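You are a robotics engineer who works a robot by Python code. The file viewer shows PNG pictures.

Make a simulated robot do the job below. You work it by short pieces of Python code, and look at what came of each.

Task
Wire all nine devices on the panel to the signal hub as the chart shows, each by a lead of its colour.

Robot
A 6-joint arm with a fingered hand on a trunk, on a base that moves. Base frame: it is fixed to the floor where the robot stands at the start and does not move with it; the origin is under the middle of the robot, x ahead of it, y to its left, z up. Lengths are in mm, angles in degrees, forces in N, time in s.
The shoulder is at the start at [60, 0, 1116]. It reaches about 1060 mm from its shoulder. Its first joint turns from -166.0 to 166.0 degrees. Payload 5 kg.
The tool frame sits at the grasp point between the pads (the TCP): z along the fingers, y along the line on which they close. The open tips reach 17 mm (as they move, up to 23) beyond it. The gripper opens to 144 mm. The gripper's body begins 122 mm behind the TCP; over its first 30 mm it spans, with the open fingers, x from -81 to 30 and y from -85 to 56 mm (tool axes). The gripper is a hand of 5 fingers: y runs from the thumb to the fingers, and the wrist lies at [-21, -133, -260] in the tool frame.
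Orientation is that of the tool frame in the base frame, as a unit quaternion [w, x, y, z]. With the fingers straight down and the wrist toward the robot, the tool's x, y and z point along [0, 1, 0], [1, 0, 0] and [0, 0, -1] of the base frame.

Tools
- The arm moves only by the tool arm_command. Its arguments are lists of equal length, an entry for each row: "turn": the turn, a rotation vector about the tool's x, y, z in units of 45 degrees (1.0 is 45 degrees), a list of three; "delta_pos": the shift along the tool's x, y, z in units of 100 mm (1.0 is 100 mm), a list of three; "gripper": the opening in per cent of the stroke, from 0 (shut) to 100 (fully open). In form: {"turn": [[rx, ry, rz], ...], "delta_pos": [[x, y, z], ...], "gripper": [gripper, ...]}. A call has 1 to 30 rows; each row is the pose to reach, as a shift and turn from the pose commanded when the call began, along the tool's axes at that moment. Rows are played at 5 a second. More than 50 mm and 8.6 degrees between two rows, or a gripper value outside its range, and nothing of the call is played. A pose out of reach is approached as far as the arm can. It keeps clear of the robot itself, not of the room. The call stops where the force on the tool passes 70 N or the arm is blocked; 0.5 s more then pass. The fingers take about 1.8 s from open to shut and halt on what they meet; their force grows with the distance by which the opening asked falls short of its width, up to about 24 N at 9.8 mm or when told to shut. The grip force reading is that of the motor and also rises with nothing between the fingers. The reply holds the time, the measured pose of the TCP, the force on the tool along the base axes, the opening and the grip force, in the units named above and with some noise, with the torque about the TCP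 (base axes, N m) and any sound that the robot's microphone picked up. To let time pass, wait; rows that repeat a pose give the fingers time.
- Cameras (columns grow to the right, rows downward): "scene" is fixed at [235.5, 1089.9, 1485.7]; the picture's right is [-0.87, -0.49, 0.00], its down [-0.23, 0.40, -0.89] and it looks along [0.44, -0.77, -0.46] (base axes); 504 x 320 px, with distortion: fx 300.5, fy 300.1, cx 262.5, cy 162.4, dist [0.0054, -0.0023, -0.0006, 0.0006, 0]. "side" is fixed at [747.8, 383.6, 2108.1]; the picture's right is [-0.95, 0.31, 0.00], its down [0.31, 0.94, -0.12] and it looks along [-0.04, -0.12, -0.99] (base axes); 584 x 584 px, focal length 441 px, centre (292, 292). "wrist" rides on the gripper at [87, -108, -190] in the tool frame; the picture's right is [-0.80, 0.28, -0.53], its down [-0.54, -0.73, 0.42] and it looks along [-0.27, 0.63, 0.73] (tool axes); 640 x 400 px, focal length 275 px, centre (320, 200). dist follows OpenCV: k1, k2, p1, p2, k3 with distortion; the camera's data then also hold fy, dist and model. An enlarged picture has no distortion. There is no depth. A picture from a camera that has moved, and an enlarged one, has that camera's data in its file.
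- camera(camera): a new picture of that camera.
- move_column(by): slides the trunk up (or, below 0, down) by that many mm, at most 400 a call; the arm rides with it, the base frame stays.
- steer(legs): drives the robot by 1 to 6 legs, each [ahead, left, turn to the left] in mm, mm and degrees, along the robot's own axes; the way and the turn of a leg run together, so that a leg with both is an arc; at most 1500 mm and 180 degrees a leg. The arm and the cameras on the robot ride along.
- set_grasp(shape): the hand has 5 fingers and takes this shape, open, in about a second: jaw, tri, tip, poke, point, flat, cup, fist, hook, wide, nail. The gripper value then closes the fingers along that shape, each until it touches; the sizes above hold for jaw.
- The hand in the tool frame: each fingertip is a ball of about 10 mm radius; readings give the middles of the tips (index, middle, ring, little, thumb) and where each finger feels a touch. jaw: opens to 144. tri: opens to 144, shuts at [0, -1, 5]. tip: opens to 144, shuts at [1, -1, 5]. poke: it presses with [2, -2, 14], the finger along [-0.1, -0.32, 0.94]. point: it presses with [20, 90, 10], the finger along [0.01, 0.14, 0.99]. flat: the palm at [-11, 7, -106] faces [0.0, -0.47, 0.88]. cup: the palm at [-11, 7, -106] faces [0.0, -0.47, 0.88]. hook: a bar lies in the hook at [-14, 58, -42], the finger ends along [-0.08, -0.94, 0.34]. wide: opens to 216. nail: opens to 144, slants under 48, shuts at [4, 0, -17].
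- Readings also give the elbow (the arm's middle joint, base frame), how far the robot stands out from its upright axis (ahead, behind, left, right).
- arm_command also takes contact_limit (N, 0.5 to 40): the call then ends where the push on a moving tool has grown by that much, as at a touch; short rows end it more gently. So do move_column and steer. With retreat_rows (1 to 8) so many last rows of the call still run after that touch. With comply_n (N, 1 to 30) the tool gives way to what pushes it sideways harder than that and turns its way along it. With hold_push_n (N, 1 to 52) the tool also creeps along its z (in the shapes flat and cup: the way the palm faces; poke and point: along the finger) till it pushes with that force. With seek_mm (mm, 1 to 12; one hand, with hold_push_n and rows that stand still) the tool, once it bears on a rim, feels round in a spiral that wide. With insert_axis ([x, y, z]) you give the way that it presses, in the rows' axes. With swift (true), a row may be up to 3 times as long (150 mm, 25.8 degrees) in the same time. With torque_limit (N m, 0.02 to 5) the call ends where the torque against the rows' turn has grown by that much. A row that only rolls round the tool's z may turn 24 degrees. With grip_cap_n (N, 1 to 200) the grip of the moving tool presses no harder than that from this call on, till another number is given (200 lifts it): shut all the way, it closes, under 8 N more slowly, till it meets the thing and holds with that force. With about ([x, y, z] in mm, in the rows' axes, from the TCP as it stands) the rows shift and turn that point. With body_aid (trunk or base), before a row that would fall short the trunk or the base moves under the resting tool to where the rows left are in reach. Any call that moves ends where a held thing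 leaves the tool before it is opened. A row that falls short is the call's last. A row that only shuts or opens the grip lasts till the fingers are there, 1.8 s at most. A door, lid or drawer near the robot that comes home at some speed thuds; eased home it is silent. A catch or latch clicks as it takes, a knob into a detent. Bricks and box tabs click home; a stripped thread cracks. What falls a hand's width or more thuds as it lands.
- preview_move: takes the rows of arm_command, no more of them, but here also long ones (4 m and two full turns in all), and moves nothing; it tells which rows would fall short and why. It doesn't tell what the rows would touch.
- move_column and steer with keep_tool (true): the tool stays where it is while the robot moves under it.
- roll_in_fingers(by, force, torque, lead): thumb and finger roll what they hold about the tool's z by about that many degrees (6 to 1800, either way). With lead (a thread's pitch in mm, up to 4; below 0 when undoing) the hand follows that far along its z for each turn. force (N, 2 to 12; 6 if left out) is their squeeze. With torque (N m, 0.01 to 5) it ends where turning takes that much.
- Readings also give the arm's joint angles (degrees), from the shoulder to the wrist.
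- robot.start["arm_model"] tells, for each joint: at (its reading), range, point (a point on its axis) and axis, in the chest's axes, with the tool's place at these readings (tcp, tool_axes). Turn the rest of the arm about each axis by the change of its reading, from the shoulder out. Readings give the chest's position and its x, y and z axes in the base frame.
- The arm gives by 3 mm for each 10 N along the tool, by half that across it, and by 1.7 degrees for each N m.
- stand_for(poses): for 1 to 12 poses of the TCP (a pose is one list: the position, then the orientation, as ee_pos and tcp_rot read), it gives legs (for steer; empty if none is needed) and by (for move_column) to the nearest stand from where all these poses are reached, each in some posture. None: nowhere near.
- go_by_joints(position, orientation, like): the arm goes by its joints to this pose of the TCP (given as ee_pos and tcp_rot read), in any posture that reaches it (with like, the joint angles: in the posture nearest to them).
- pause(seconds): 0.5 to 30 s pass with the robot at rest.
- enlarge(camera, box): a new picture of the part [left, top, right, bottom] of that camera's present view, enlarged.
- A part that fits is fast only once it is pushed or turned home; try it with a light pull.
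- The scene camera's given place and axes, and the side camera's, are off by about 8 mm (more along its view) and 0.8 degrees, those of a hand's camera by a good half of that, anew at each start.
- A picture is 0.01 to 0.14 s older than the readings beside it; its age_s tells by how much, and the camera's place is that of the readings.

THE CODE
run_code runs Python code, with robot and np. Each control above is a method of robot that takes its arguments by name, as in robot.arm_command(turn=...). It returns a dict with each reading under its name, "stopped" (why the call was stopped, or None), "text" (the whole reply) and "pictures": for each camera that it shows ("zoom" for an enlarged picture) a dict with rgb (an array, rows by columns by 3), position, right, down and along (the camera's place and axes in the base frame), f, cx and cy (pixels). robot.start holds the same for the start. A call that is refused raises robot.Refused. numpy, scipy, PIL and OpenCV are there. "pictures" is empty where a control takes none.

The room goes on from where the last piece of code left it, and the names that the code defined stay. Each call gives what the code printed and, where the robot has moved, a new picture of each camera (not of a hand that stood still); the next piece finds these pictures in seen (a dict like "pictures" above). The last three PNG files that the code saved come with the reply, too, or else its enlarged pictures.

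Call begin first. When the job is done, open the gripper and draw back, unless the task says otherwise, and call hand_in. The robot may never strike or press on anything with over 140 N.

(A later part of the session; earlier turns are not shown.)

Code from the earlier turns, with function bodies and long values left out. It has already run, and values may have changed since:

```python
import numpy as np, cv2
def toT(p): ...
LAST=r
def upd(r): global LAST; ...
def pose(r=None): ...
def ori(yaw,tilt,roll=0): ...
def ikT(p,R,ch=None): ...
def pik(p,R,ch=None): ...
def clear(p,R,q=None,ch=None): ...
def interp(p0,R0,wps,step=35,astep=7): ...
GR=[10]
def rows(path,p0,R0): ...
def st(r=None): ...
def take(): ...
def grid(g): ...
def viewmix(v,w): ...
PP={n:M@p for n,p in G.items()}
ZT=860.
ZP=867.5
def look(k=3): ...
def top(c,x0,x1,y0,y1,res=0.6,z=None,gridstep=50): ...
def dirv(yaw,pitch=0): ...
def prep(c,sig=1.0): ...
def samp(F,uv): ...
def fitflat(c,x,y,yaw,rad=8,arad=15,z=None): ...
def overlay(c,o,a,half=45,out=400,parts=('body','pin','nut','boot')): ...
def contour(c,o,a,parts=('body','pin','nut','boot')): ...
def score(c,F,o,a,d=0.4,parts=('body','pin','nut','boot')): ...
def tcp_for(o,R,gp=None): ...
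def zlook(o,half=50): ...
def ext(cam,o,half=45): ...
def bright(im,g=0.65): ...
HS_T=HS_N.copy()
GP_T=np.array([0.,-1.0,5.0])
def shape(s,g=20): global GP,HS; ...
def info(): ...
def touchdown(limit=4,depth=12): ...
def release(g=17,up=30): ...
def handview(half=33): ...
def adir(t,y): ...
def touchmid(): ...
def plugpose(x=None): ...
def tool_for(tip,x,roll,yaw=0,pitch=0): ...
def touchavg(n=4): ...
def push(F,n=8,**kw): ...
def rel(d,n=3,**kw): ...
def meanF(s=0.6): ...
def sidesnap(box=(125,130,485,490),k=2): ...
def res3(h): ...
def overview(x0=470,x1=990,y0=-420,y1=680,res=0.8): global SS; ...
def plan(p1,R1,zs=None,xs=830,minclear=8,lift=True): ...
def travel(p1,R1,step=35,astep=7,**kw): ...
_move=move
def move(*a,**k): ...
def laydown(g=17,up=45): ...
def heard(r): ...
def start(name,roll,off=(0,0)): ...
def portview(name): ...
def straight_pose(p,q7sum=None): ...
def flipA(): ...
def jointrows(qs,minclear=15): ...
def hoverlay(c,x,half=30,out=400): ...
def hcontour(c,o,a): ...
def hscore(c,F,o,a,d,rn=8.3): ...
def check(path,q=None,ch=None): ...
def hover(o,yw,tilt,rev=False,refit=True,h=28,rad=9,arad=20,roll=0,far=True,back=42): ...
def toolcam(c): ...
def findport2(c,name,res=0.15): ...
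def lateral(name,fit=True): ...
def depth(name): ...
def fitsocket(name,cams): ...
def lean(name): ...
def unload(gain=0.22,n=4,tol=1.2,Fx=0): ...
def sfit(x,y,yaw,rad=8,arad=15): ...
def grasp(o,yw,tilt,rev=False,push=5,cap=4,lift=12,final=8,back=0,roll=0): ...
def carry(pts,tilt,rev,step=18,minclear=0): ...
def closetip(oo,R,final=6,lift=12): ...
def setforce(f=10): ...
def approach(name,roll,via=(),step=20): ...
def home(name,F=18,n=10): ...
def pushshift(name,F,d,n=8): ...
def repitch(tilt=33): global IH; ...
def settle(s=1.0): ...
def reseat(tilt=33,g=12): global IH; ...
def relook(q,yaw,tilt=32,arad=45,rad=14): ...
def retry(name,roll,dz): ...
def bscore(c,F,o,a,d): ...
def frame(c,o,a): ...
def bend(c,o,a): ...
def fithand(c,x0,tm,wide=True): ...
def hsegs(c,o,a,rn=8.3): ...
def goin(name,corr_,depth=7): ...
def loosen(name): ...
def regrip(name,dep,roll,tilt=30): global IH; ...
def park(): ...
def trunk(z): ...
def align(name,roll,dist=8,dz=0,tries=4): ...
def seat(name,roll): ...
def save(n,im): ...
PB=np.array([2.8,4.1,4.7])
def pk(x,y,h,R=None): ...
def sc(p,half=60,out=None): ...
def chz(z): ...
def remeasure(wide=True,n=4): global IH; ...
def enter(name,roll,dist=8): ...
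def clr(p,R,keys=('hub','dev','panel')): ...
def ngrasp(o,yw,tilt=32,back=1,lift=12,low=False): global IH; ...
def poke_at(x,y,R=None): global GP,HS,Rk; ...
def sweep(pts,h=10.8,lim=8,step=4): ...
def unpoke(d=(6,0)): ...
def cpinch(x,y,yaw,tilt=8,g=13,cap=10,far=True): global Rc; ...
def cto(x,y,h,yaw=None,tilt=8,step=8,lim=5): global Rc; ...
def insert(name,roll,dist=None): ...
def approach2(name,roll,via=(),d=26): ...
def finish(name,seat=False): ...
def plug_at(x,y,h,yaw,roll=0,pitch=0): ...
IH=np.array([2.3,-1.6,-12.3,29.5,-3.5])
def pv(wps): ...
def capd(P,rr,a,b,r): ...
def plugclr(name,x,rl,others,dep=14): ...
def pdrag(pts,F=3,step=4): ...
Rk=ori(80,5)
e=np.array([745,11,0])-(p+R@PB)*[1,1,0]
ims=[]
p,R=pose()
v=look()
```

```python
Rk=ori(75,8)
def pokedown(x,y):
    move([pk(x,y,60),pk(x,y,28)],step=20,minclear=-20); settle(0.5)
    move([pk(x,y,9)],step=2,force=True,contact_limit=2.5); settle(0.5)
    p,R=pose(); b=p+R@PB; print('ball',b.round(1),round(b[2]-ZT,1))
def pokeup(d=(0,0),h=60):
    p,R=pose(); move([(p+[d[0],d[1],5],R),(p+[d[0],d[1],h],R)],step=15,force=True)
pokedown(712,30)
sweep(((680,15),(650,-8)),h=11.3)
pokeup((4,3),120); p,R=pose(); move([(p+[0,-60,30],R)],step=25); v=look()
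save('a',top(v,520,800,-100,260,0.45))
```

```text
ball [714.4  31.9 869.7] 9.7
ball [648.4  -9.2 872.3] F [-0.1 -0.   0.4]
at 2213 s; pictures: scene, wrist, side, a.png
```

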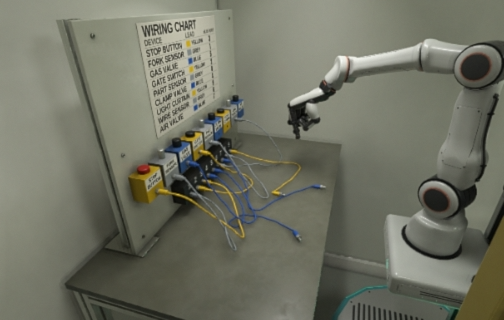

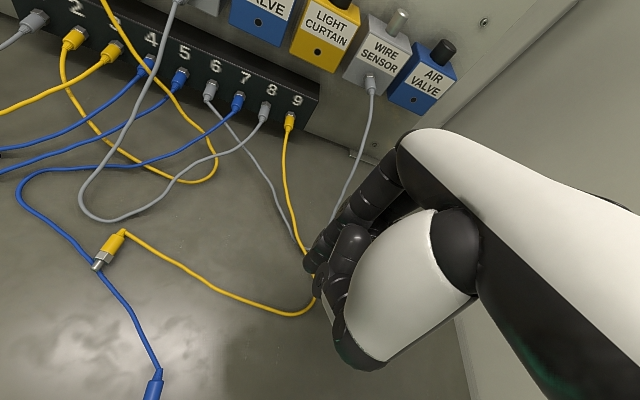

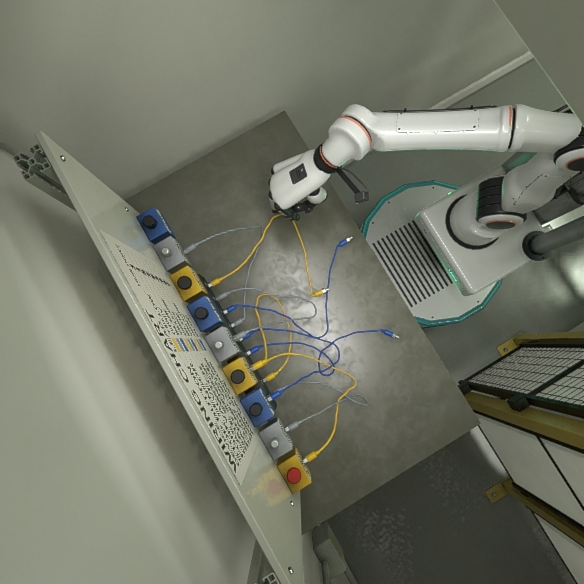

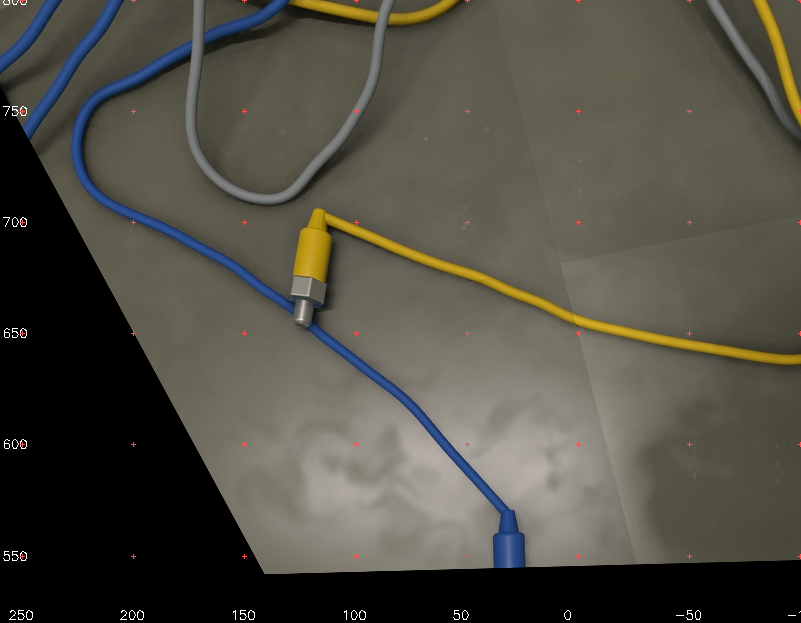

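```python
o,yw,_=fitflat(v,686,119,171,6,15); print(o,yw)
for gy in (171,160,150):
  for t in (31,25):
    R=ori(gy,t)
    for z in (1000,1100,1170): print(gy,t,z,pik(tcp_for(o,R),R,ch=chz(z)),clr(tcp_for(o,R),R))
```

```text
[685.13 119.25 867.5 ] 170.28973632404325
171 31 1000 [([17, 47, 66, -11, 125, -136], 36), ([17, 47, 66, -103, -125, 132], 39)] [('hub', 89.1, 17), ('dev', 49.9, 17), ('panel', 104.9, 17)]
171 31 1100 [([17, 55, 68, -5, 113, -134], 38), ([17, 55, 68, -110, -113, 120], 51)] [('hub', 89.1, 17), ('dev', 49.9, 17), ('panel', 104.9, 17)]
171 31 1170 [([17, 62, 66, -2, 107, -134], 38), ([17, 62, 66, -114, -107, 115], 50)] [('hub', 89.1, 17), ('dev', 49.9, 17), ('panel', 104.9, 17)]
171 25 1000 [([17, 42, 73, -6, 116, -135], 37), ([17, 42, 73, -108, -116, 122], 48)] [('hub', 116.5, 17), ('dev', 73.1, 17), ('panel', 128.1, 17)]
171 25 1100 [([17, 50, 75, 0, 105, -135], 37), ([17, 50, 75, -114, -105, 111], 50)] [('hub', 116.5, 17), ('dev', 73.1, 17), ('panel', 128.1, 17)]
171 25 1170 [([17, 56, 74, 3, 98, -135], 37), ([17, 56, 74, -117, -98, 105], 47)] [('hub', 116.5, 17), ('dev', 73.1, 17), ('panel', 128.1, 17)]
160 31 1000 [([20, 43, 73, -1, 115, -125], 47), ([20, 43, 73, -105, -115, 131], 41)] [('hub', 108.5, 13), ('dev', 81.8, 17), ('panel', 136.8, 17)]
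160 31 1100 [([20, 51, 75, 4, 104, -126], 46), ([20, 51, 75, -110, -104, 120], 52)] [('hub', 108.5, 13), ('dev', 81.8, 17), ('panel', 136.8, 17)]
160 31 1170 [([20, 58, 73, 7, 98, -126], 46), ([20, 58, 73, -113, -98, 114], 51)] [('hub', 108.5, 13), ('dev', 81.8, 17), ('panel', 136.8, 17)]
160 25 1000 [([20, 38, 79, 3, 107, -126], 46), ([20, 38, 79, -109, -107, 122], 50)] [('hub', 117.7, 13), ('dev', 103.9, 17), ('panel', 158.9, 17)]
160 25 1100 [([20, 46, 81, 9, 96, -127], 45), ([20, 46, 81, -113, -96, 111], 51)] [('hub', 117.7, 13), ('dev', 103.9, 17), ('panel', 158.9, 17)]
160 25 1170 [([20, 53, 80, 12, 90, -128], 44), ([20, 53, 80, -115, -90, 105], 49)] [('hub', 117.7, 13), ('dev', 103.9, 17), ('panel', 158.9, 17)]
150 31 1000 [([22, 39, 80, 7, 106, -117], 55), ([22, 39, 80, -106, -106, 130], 42)] [('hub', 113.0, 13), ('dev', 114.1, 17), ('panel', 168.0, 13)]
150 31 1100 [([22, 47, 82, 12, 96, -119], 53), ([22, 47, 82, -110, -96, 119], 53)] [('hub', 113.0, 13), ('dev', 114.1, 17), ('panel', 168.0, 13)]
150 31 1170 [([22, 54, 80, 16, 90, -121], 51), ([22, 54, 80, -111, -90, 113], 53)] [('hub', 113.0, 13), ('dev', 114.1, 17), ('panel', 168.0, 13)]
150 25 1000 [([22, 34, 86, 10, 98, -118], 54), ([22, 34, 86, -110, -98, 122], 50)] [('hub', 121.5, 13), ('dev', 132.5, 13), ('panel', 176.5, 13)]
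150 25 1100 [([22, 43, 88, 16, 88, -120], 52), ([22, 43, 88, -112, -88, 111], 52)] [('hub', 121.5, 13), ('dev', 132.5, 13), ('panel', 176.5, 13)]
150 25 1170 [([22, 50, 87, 20, 82, -123], 49), ([22, 50, 87, -113, -82, 105], 51)] [('hub', 121.5, 13), ('dev', 132.5, 13), ('panel', 176.5, 13)]
at 2213 s; pictures: none, as the robot has not moved
```

```python
shape('nail',15)
gy=161; Rg=ori(gy,29)
travel([620,100,990],ori(110,20)); travel(tcp_for([610,135,ZT+90],Rg),Rg); st()
pv([(tcp_for([620,135,ZT+32],Rg),Rg),(tcp_for([686,119,ZT+32],Rg),Rg),(tcp_for([686,119,ZT+13],Rg),Rg)])
move([(tcp_for([625,135,ZT+34],Rg),Rg)],step=12,minclear=-3)
move([(tcp_for([680,121,ZT+34],Rg),Rg),(tcp_for([700,114,ZT+34],Rg),Rg)],step=5,minclear=-3,contact_limit=4); settle(0.8); info()
c=zlook(o); o,yw,s_=fitflat(c,o[0],o[1],yw,8,15); print(o,yw,s_); save('a',overlay(c,o,dirv(yw),half=55,out=500)); save('b',sc([720,110,890],90))
```

```text
t 2222.9 p [606.8 134.  932.6] F [ 0.  -0.4 -0.1] w 22.2 gf 0.0 q [21, 25, 0, 92, -1, 113, -128]
every row is in reach
fingertips at the last pose, as now bent (base frame): [[643.0, 292.0, 873.0], [680.0, 262.0, 910.0], [704.0, 254.0, 910.0], [723.0, 250.0, 910.0], [641.0, 249.0, 875.0]]
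  w 22.2 gf 0.1 touch None meanF [ 0.  -0.1 -0. ] snd []
[683.71 117.81 867.5 ] 169.87934241094274 1.1292110734713678
at 2229 s; pictures: scene, wrist, side, a.png, b.png
```

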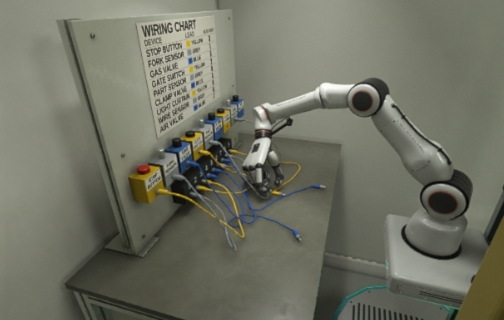

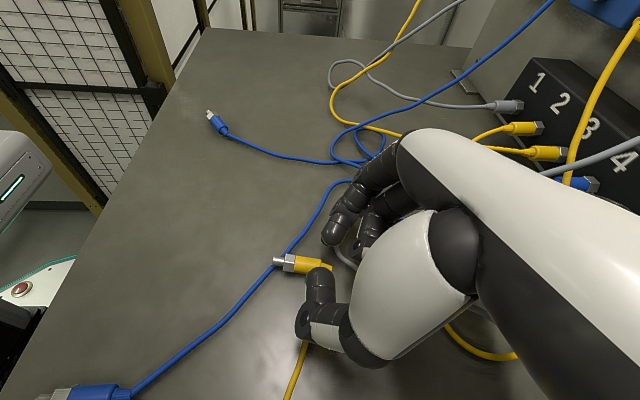

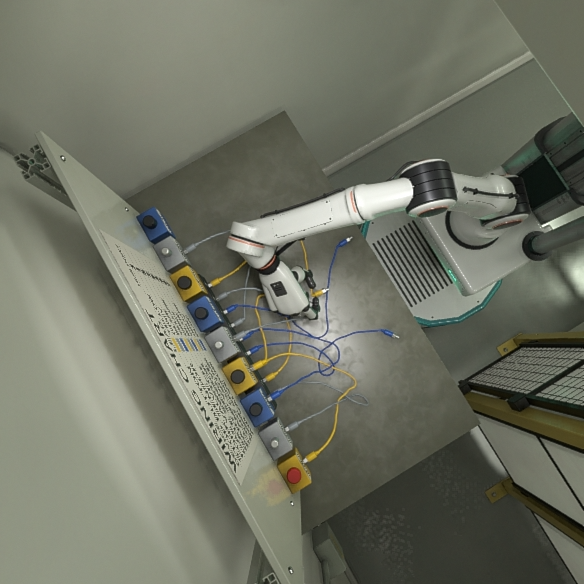

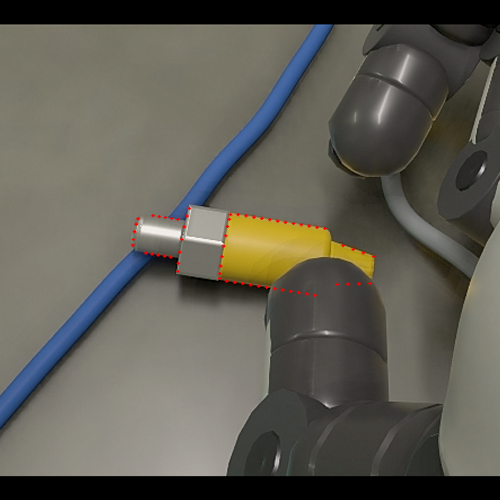

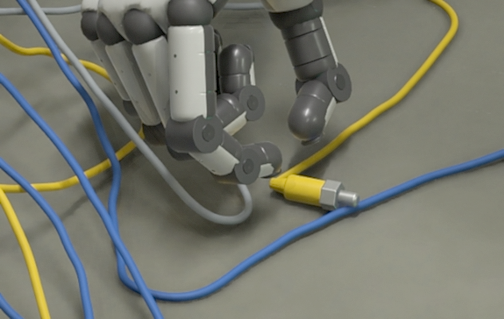

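```python
ok=ngrasp(o,163,tilt=29,back=0.0); print(ok)
if ok:
    print(setforce()); save('a',remeasure(n=3))
save('b',sc([700,110,890],70))
```

```text
pinch centre [683.79 119.71 871.65] err [ 0.47 -1.85] None
  w 5.9 gf 20.6 touch [[3.8, 6.3, -13.6], None, None, None, [5.4, -9.4, -11.4]] meanF [-0.  -0.2 -0.4] snd []
True
10.7
  bend 1.6 +- 0.7 k 1.08 in hand [  1.11  -1.57 -13.18  23.71  -3.16] 1.05 touch [  4.    -1.35 -14.1 ] 13.1 w 6.4 10.6
at 2242 s; pictures: scene, wrist, side, a.png, b.png
```

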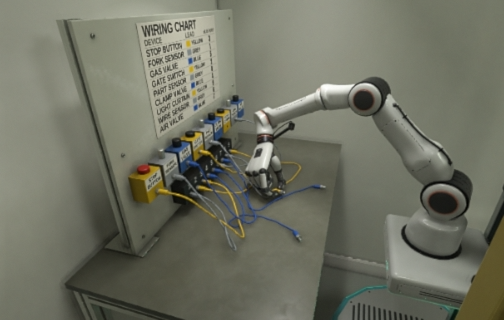

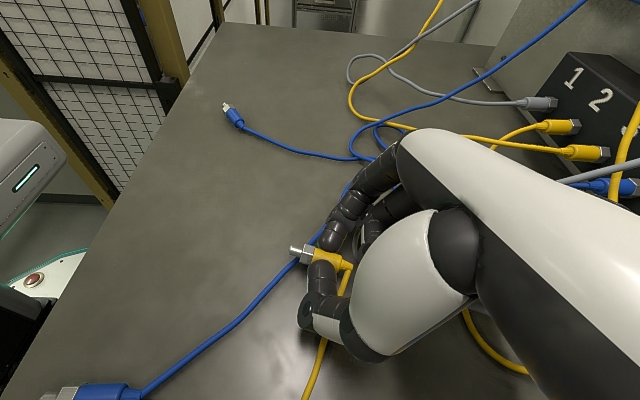

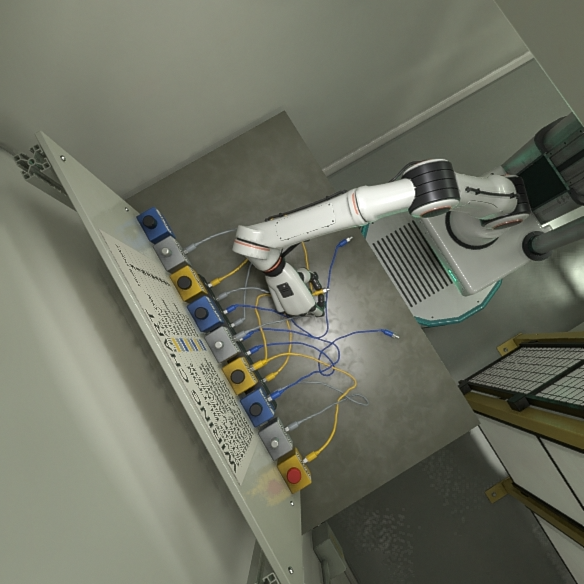

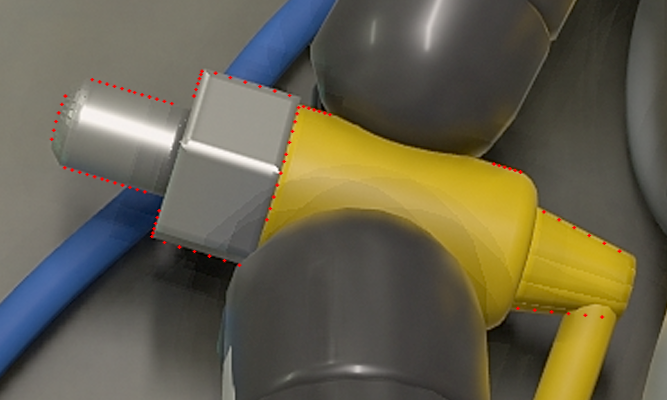

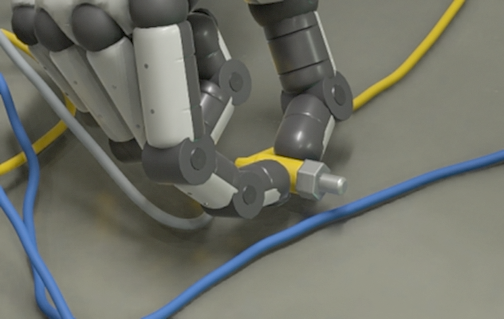

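```python
name='d7'; yp=PP[name][1]
for rl in (0,5,10,15): print(rl,plugclr(name,IH,rl,['d8','d6']),pik(*tool_for(PP[name],IH,rl))[:1])
roll=4
p,R=pose()
W=[(p+[-35,8,30],R),plug_at(630,110,110,150,0),plug_at(640,60,190,100,5),plug_at(700,0,230,50,8),plug_at(760,yp+5,230,10,roll),plug_at(800,yp,215,0,roll)]
print(check(interp(p,R,W,16,5)))
move(W,step=16,astep=5,minclear=0); settle(0.6); info(); st()
save('b',sc([740,-20,950],190))
```

```text
0 [('d8', 17.6, 0), ('d6', 16.0, 3), ('dev', 3.5, 3)] [([6, 30, 68, -62, 74, 88], 66)]
5 [('d8', 15.9, 0), ('d6', 18.1, 3), ('dev', 3.5, 3)] [([8, 31, 66, -55, 74, 84], 64)]
10 [('d8', 15.0, 0), ('d6', 20.8, 3), ('dev', 3.5, 3)] [([9, 31, 64, -49, 75, 80], 62)]
15 [('d8', 9.5, 1), ('d6', 23.9, 3), ('dev', 3.5, 3)] [([11, 32, 61, -44, 77, 76], 59)]
{'ok': True, 'margin': 40, 'jump': 9, 'q6': 50, 'clear': (22.8, 'table', 3), 'q': array([  9.,  12.,   0.,  88., -56.,  70.,  87.])}
  w 6.5 gf 10.2 touch [[3.9, 4.5, -14.8], None, None, None, [3.9, -8.7, -13.4]] meanF [-0.2 -0.2 -0. ] snd []
t 2252.1 p [ 806.9  -41.9 1060.5] F [ 0.7  0.1 -0.2] w 6.5 gf 10.2 q [9, 12, 0, 89, -56, 69, 87]
at 2252 s; pictures: scene, wrist, side, b.png
```

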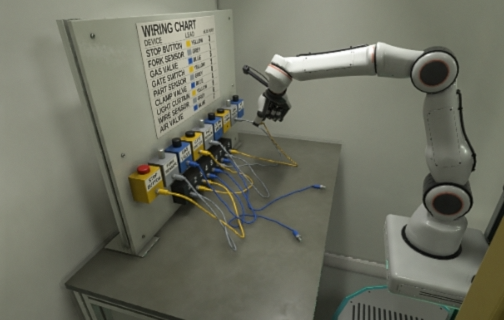

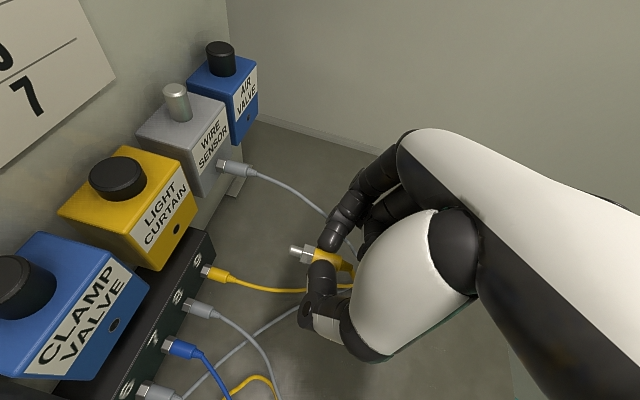

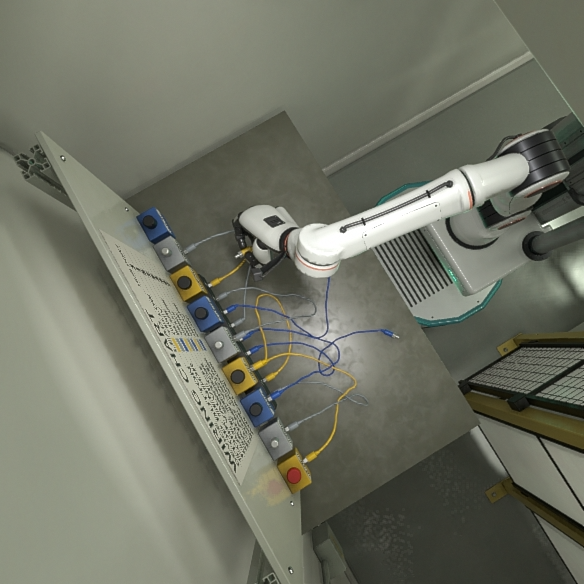

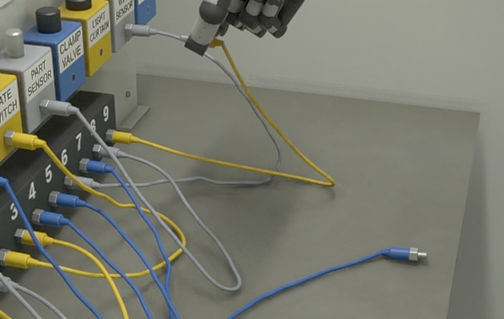

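```python
roll=6
save('a',approach(name,roll,step=14))
print(insert(name,roll))
```

```text
bend 2.2 +- 0.7 k 1.17 in hand [  1.03  -1.66 -13.07  22.96  -2.94] 1.08 touch [  4.    -1.25 -14.1 ] 12.3 w 6.5 9.6
clear [('hub', 62.6, 0), ('dev', 1.6, 3), ('panel', 31.1, 18)] (1.6, 'dev', 3)
  bend 2.6 +- 0.7 k 1.07 in hand [  1.01  -1.57 -12.92  22.64  -3.12] 1.09 touch [  3.8  -1.4 -13.8] 13.2 w 6.5 10.1
 lateral -0.72 along [ 0.    0.93 -0.36] score 0.96 port seen [ 0.   -0.35 -1.04] tip [-17.61  -0.75  -0.08] dir [1. 0. 0.]
after [ 6.55 -0.72  0.97] F [ 1.78 -0.67 -0.78] stopped []
entered True
  w 6.1 gf 12.3 touch [[3.3, 5.3, -14.6], None, None, None, [3.4, -8.3, -13.0]] meanF [ 1.8 -0.7 -0.8] snd []
 push [12.98  0.05  1.39] [-20.85   0.8   -3.3 ] ['heard: snap'] None
  w 4.4 gf 23.9 touch [[4.7, 5.7, -8.2], None, None, None, [6.1, -8.0, -8.3]] meanF [-20.9   1.2  -2.8] snd ['heard: snap']
snap True
 pull [ 5.29 -0.59 -2.07] moved -1.4 FAST
True
at 2275 s; pictures: scene, wrist, side, a.png, b.png, c.png
```

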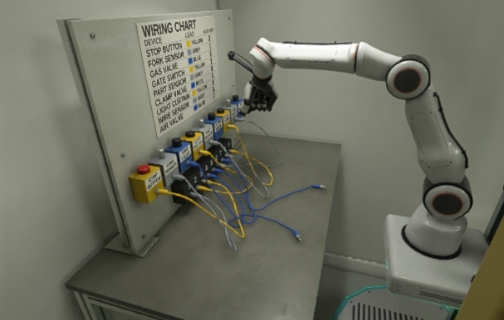

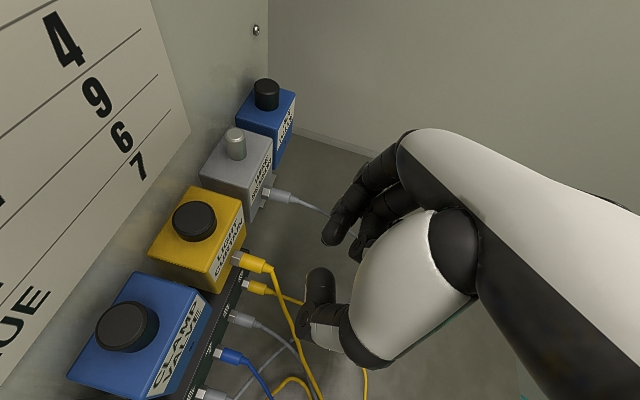

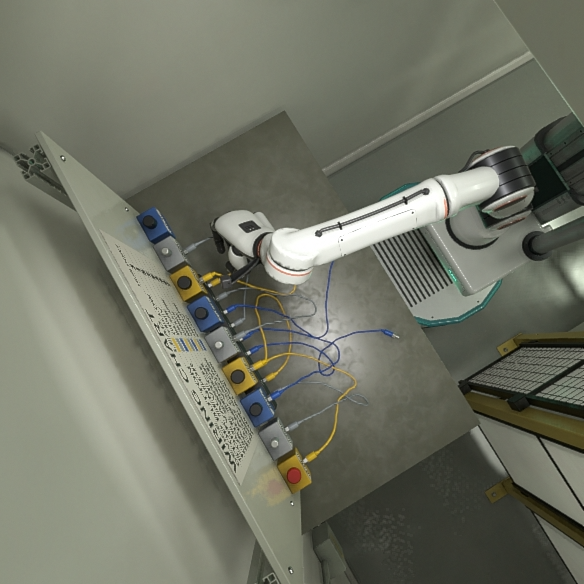

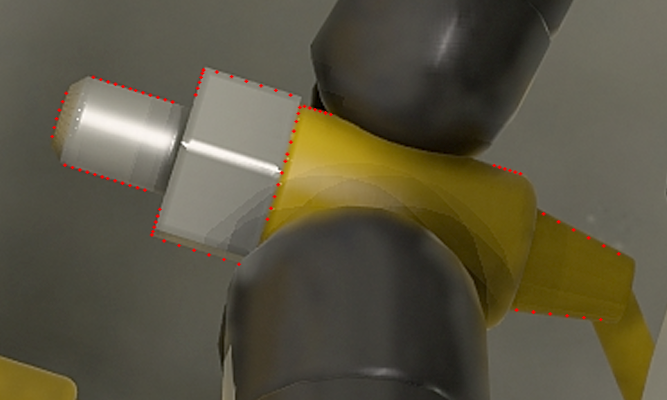

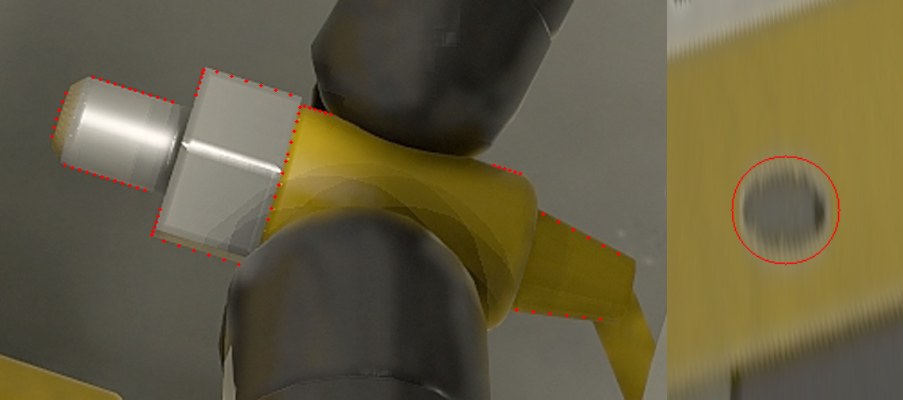

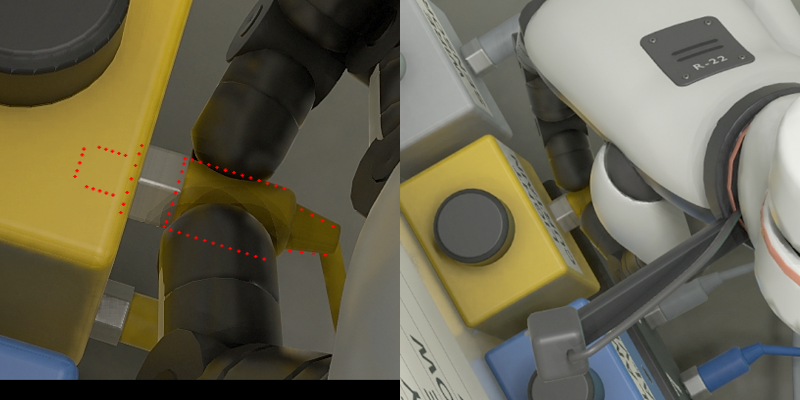

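```python
p,R=pose(); move([(p+[-70,0,20],R)],step=25)
travel([660,110,1070],ori(75,10)); v=look()
save('b',top(v,520,920,60,460,0.45))
park(); save('a',overview(480,1000,-300,480,0.7)); save('c',sc([760,230,890],120))
```

```text
at 2286 s; pictures: scene, wrist, side, b.png, a.png, c.png
```

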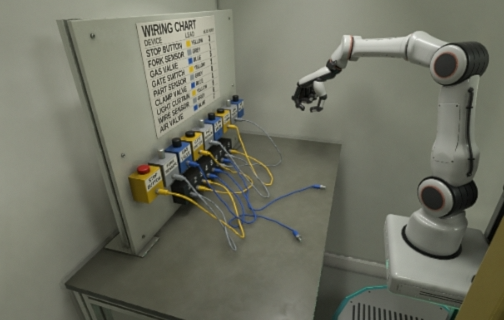

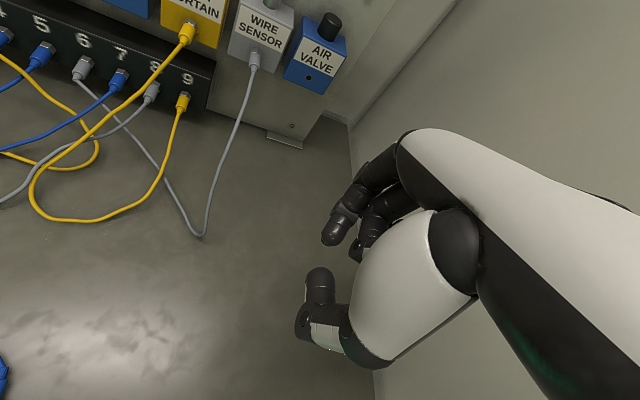

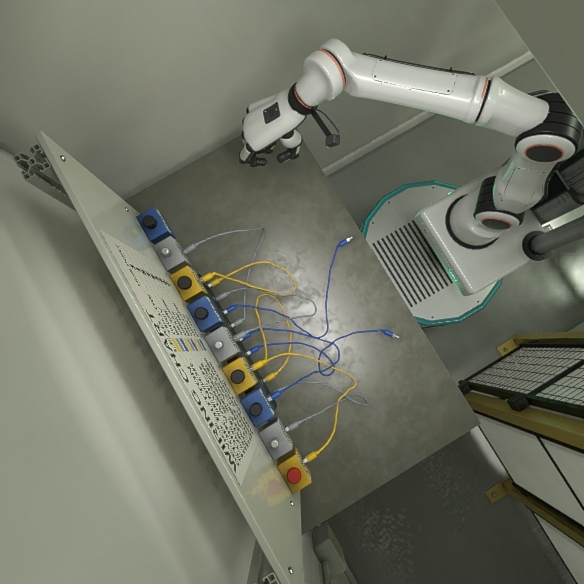

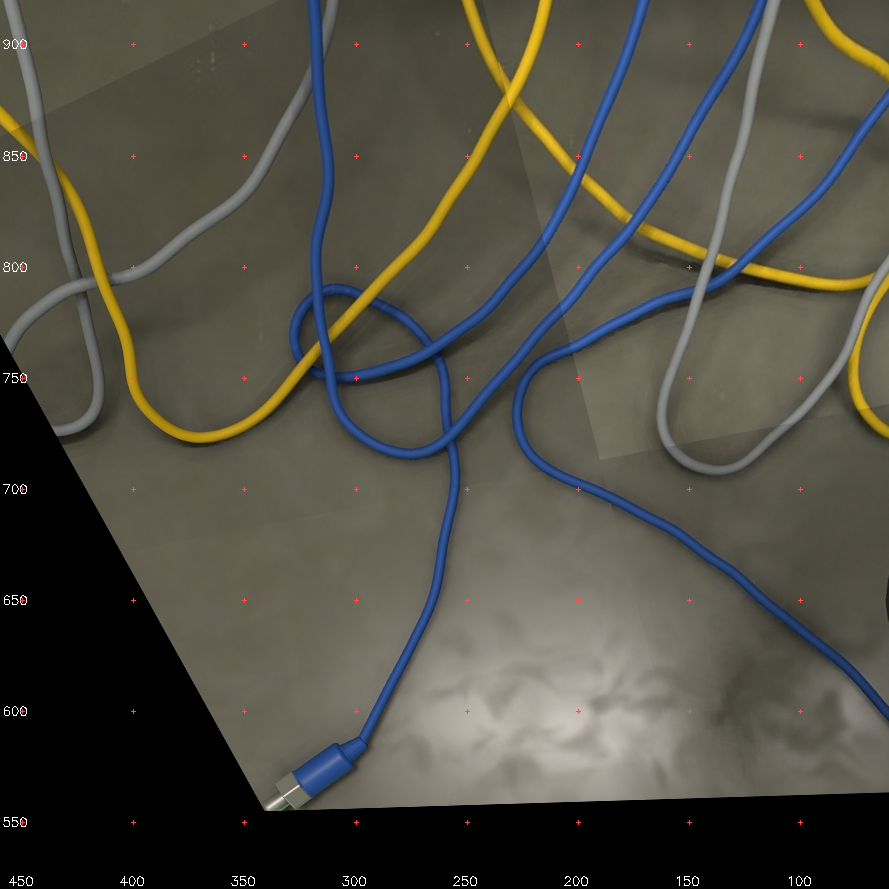

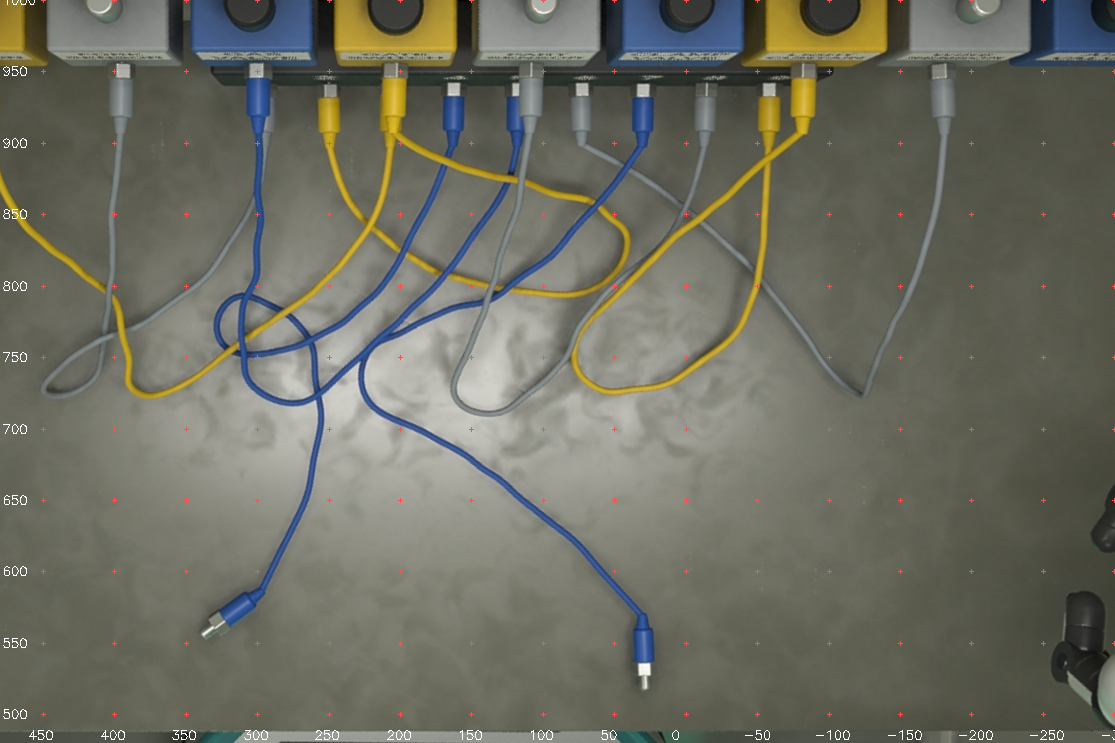

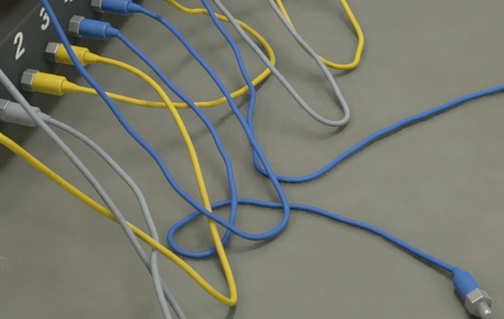

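```python
import inspect
info()
```

```text
  w 22.0 gf 0.0 touch None meanF [-0.2  0.1 -0.1] snd []
at 2286 s; pictures: none, as the robot has not moved
```

```python
im=overview(470,990,-420,680,1.0); save('a',im)
im2=top(SS,480,900,-100,420,2.0); save('b',im2)
oB1,yB1=sfit(555,30,180); oB2,yB2=sfit(574,312,125)
```

```text
sfit [549.47  29.86 867.5 ] 182.3 0.74
sfit [574.46 313.29 867.5 ] 127.7 0.74
at 2286 s; pictures: a.png, b.png
```

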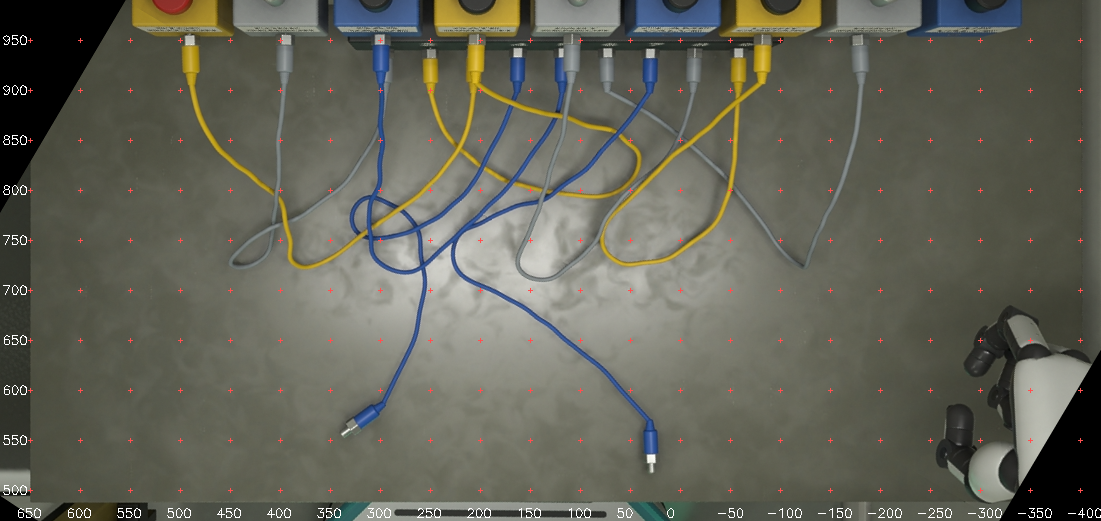

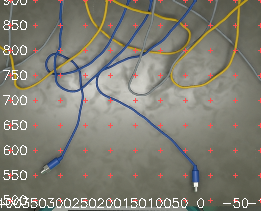

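```python
for z in (1000,1060,1120,1180):
    print('trunk',z)
    for yw,t in ((182,31),(176,31),(171,31),(171,25),(2,31),(2,20),(2,10),(10,10),(10,20)):
        R=ori(yw,t); print('  ',yw,t,pik(tcp_for(oB1,R),R,ch=chz(z)))
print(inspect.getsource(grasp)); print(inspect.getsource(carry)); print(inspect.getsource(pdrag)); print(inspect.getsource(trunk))
print([ (j['range']) for j in robot.start['arm_model']['joints']] if 'joints' in robot.start['arm_model'] else robot.start['arm_model'].keys())
save('a',sc(np.array([780,80,900.]),260))
```

```text
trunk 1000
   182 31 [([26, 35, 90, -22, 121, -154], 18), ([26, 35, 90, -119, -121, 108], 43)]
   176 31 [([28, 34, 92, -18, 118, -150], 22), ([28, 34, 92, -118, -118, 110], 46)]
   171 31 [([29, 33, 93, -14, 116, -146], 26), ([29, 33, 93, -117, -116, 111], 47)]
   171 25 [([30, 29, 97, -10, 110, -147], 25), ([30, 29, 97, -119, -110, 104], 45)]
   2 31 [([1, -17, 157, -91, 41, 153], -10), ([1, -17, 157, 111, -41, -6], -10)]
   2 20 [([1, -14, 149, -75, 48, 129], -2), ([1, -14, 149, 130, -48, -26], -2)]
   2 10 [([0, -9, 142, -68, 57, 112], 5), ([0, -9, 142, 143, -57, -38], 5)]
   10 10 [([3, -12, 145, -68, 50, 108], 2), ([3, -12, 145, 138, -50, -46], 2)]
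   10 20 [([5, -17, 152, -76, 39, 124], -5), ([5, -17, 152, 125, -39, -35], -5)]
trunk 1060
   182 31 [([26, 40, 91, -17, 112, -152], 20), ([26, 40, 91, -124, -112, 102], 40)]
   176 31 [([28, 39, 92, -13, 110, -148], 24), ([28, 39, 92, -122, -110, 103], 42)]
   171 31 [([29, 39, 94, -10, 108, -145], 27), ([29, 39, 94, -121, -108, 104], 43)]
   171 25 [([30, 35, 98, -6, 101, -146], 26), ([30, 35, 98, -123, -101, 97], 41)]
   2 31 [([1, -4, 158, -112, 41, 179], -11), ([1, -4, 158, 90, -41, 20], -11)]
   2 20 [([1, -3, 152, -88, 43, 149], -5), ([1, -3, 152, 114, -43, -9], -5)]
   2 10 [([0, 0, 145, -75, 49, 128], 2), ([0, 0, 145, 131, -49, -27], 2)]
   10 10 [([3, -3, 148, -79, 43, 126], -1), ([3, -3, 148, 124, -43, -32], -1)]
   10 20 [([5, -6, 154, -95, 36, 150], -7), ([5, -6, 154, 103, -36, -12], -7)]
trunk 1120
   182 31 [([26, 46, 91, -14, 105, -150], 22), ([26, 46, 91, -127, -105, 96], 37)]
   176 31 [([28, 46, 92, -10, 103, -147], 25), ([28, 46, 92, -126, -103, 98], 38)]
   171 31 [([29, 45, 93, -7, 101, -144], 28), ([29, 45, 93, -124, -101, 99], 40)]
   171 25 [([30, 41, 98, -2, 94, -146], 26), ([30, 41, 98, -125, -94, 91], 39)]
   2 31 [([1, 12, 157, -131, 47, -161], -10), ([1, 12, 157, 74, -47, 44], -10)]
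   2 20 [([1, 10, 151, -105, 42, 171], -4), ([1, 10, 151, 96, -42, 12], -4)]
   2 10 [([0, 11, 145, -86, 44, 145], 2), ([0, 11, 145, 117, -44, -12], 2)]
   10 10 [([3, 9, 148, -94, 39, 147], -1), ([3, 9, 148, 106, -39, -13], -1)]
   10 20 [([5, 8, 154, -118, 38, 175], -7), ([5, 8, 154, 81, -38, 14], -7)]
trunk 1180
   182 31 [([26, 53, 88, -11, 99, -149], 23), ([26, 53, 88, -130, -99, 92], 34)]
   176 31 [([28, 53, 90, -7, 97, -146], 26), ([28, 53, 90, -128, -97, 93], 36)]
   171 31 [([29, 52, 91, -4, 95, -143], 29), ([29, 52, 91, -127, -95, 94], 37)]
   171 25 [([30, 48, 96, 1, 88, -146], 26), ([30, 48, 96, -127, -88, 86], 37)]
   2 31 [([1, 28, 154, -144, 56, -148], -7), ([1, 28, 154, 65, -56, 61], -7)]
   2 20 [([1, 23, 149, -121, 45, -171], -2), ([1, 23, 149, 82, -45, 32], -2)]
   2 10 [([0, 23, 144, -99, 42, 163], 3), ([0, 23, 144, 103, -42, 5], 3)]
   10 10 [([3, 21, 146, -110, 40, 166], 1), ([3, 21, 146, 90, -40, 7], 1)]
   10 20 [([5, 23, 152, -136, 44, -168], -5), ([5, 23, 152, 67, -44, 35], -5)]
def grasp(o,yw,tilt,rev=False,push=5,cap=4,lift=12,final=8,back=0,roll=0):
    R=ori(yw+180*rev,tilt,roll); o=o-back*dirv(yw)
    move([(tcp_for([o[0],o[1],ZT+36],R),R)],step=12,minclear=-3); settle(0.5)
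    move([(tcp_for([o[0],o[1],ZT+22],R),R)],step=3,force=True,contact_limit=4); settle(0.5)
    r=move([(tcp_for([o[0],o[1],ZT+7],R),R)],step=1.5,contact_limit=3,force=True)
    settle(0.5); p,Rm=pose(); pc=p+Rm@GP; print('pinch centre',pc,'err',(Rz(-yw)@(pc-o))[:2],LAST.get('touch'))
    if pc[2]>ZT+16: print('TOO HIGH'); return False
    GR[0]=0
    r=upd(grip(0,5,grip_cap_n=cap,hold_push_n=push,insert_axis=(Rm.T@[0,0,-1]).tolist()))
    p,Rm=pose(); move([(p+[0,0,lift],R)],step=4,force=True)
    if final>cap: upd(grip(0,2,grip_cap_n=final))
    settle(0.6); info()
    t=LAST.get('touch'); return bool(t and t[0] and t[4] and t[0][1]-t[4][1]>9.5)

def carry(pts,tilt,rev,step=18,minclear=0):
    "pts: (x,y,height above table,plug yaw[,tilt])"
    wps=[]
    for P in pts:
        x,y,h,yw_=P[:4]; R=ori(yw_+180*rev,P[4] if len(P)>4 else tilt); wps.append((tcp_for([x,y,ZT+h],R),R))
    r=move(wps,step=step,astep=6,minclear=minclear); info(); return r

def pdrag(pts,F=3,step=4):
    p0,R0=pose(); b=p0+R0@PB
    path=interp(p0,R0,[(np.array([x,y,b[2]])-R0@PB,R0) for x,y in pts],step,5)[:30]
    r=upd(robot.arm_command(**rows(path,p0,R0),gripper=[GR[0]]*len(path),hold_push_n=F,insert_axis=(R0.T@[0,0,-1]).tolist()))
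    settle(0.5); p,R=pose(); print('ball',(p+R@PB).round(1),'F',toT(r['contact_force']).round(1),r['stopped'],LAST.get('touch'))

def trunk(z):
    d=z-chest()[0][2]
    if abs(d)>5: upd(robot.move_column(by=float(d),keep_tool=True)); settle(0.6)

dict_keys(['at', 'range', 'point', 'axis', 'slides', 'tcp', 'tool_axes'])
at 2286 s; pictures: a.png
```

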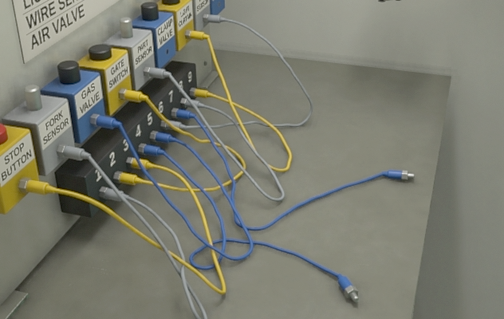

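```python
print(robot.start['arm_model']['range'], LAST.get('joints'), [k for k in LAST.keys()])
IH=np.array([1.1,-2,-14,31,0.])
for z in (1000,1120):
    print('trunk',z)
    for x,y,h,yw in ((549,30,25,182),(560,-20,25,200),(570,-70,25,220),(585,-120,25,240),(600,-170,25,260),(620,-210,30,280),(650,-240,40,300),(690,-240,80,320),(740,-220,140,340),(800,-204,200,360)):
        p,R=plug_at(x,y,h,yw); print('  ',x,y,h,yw,pik(p,R,ch=chz(z)),np.round(clear(p,R)) if 1 else '')
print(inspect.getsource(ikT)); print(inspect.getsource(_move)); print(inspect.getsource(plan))
```

```text
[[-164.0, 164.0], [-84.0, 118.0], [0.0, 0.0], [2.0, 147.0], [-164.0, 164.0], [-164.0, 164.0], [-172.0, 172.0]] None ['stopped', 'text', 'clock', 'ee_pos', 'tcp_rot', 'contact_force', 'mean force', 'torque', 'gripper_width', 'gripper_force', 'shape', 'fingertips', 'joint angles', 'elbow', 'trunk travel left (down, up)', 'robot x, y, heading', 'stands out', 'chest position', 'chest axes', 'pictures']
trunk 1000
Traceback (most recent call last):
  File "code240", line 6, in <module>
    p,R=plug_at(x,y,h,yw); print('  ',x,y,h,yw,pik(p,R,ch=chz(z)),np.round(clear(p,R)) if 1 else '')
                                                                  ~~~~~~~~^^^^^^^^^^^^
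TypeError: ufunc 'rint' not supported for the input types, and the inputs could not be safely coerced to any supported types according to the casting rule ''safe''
at 2286 s; pictures: none, as the robot has not moved
```

```python
print(LAST['joint angles'])
for z in (1000,1120):
    print('trunk',z)
    for x,y,h,yw in ((549,30,25,182),(560,-20,25,200),(570,-70,25,220),(585,-120,25,240),(600,-170,25,260),(620,-210,30,280),(650,-240,40,300),(690,-240,80,320),(740,-220,140,340),(800,-204,200,360)):
        p,R=plug_at(x,y,h,yw); print('  ',x,y,h,yw,pik(p,R,ch=chz(z)),clear(p,R))
```

```text
[47.2, 6.0, 0.0, 91.0, 8.1, 63.1, -52.9]
trunk 1000
   549 30 25 182 [([26, 33, 90, -23, 124, -155], 17), ([26, 33, 90, -117, -124, 111], 40)] (19.8, 'table', 3)
   560 -20 25 200 [([24, 39, 81, -42, 136, -176], -4), ([24, 39, 81, -121, -136, 106], 28)] (19.8, 'table', 3)
   570 -70 25 220 [([22, 41, 77, -59, 140, 165], 7), ([22, 41, 77, -131, -140, 93], 24)] (19.8, 'table', 3)
   585 -120 25 240 [([20, 41, 77, -68, 133, 153], 19), ([20, 41, 77, -149, -133, 71], 15)] (19.8, 'table', 3)
   600 -170 25 260 [([20, 38, 82, -71, 118, 147], 25), ([20, 38, 82, -171, -118, 47], -7)] (19.8, 'table', 3)
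   620 -210 30 280 [([20, 33, 90, -73, 101, 143], 29), ([20, 33, 90, 170, -101, 26], -6)] (24.8, 'table', 3)
   650 -240 40 300 [([22, 28, 96, -75, 83, 139], 33), ([22, 28, 96, 153, -83, 7], 11)] (34.8, 'table', 3)
   690 -240 80 320 [([23, 21, 100, -74, 67, 130], 42), ([23, 21, 100, 143, -67, -13], 21)] (74.8, 'table', 3)
   740 -220 140 340 [([23, 15, 99, -67, 54, 113], 48), ([23, 15, 99, 142, -54, -38], 22)] (134.8, 'table', 3)
   800 -204 200 360 [([26, 16, 90, -47, 44, 85], 57), ([26, 16, 90, 155, -44, -73], 9)] (124.5, 'dev', 3)
trunk 1120
   549 30 25 182 [([26, 44, 91, -15, 107, -150], 22), ([26, 44, 91, -126, -107, 98], 38)] (19.8, 'table', 3)
   560 -20 25 200 [([24, 49, 82, -31, 117, -166], 6), ([24, 49, 82, -133, -117, 93], 31)] (19.8, 'table', 3)
   570 -70 25 220 [([22, 51, 78, -46, 121, 179], -7), ([22, 51, 78, -144, -121, 81], 20)] (19.8, 'table', 3)
   585 -120 25 240 [([20, 51, 78, -57, 116, 167], 5), ([20, 51, 78, -159, -116, 65], 5)] (19.8, 'table', 3)
   600 -170 25 260 [([20, 48, 83, -64, 104, 160], 12), ([20, 48, 83, -178, -104, 46], -14)] (19.8, 'table', 3)
   620 -210 30 280 [([20, 44, 91, -69, 89, 157], 15), ([20, 44, 91, 163, -89, 29], 1)] (24.8, 'table', 3)
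   650 -240 40 300 [([22, 39, 98, -76, 73, 154], 18), ([22, 39, 98, 145, -73, 14], 19)] (34.8, 'table', 3)
   690 -240 80 320 [([23, 31, 104, -80, 59, 148], 24), ([23, 31, 104, 131, -59, -1], 33)] (74.8, 'table', 3)
   740 -220 140 340 [([23, 24, 105, -78, 45, 135], 37), ([23, 24, 105, 125, -45, -21], 39)] (134.8, 'table', 3)
   800 -204 200 360 [([26, 22, 99, -61, 31, 109], 48), ([26, 22, 99, 134, -31, -56], 30)] (124.5, 'dev', 3)
at 2286 s; pictures: none, as the robot has not moved
```

```python
for yw in (110,130,150):
    R=ori(yw,8); print(yw,pik(np.array([535,60,ZT+11])-R@PB,R))
for yw in (225,230,235,240,250):
    R=ori(yw,31); print(yw,pik(tcp_for([556,5,ZP],R),R),pik(tcp_for(np.array([556,5,ZP+55])-35*dirv(yw),R),R))
poke_at(533,62,ori(130,8))
```

```text
110 [([39, -9, 137, 35, 57, -105], 10), ([39, -9, 137, -115, -57, 105], 10)]
130 [([38, 0, 129, 25, 71, -122], 18), ([38, 0, 129, -116, -71, 97], 18)]
150 [([36, 7, 120, 15, 83, -137], 27), ([36, 7, 120, -118, -83, 91], 27)]
225 [([14, 36, 88, -49, 128, 176], -4), ([14, 36, 88, -137, -128, 88], 27)] [([11, 35, 81, -57, 143, 168], 4), ([11, 35, 81, -125, -143, 100], 21)]
230 [([12, 36, 89, -51, 127, 174], -2), ([12, 36, 89, -140, -127, 84], 24)] [([10, 34, 83, -58, 141, 166], 6), ([10, 34, 83, -129, -141, 95], 23)]
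235 [([11, 35, 91, -52, 126, 172], 0), ([11, 35, 91, -144, -126, 80], 20)] [([8, 33, 85, -59, 139, 165], 7), ([8, 33, 85, -133, -139, 91], 25)]
240 [([9, 34, 93, -54, 124, 170], 2), ([9, 34, 93, -147, -124, 76], 17)] [([6, 31, 88, -60, 137, 163], 9), ([6, 31, 88, -137, -137, 86], 27)]
250 [([6, 31, 97, -56, 119, 168], 4), ([6, 31, 97, -155, -119, 69], 9)] [([3, 28, 93, -61, 131, 161], 11), ([3, 28, 93, -145, -131, 77], 19)]
ball [533.66  60.68 871.46] 11.5
at 2296 s; pictures: scene, wrist, side
```

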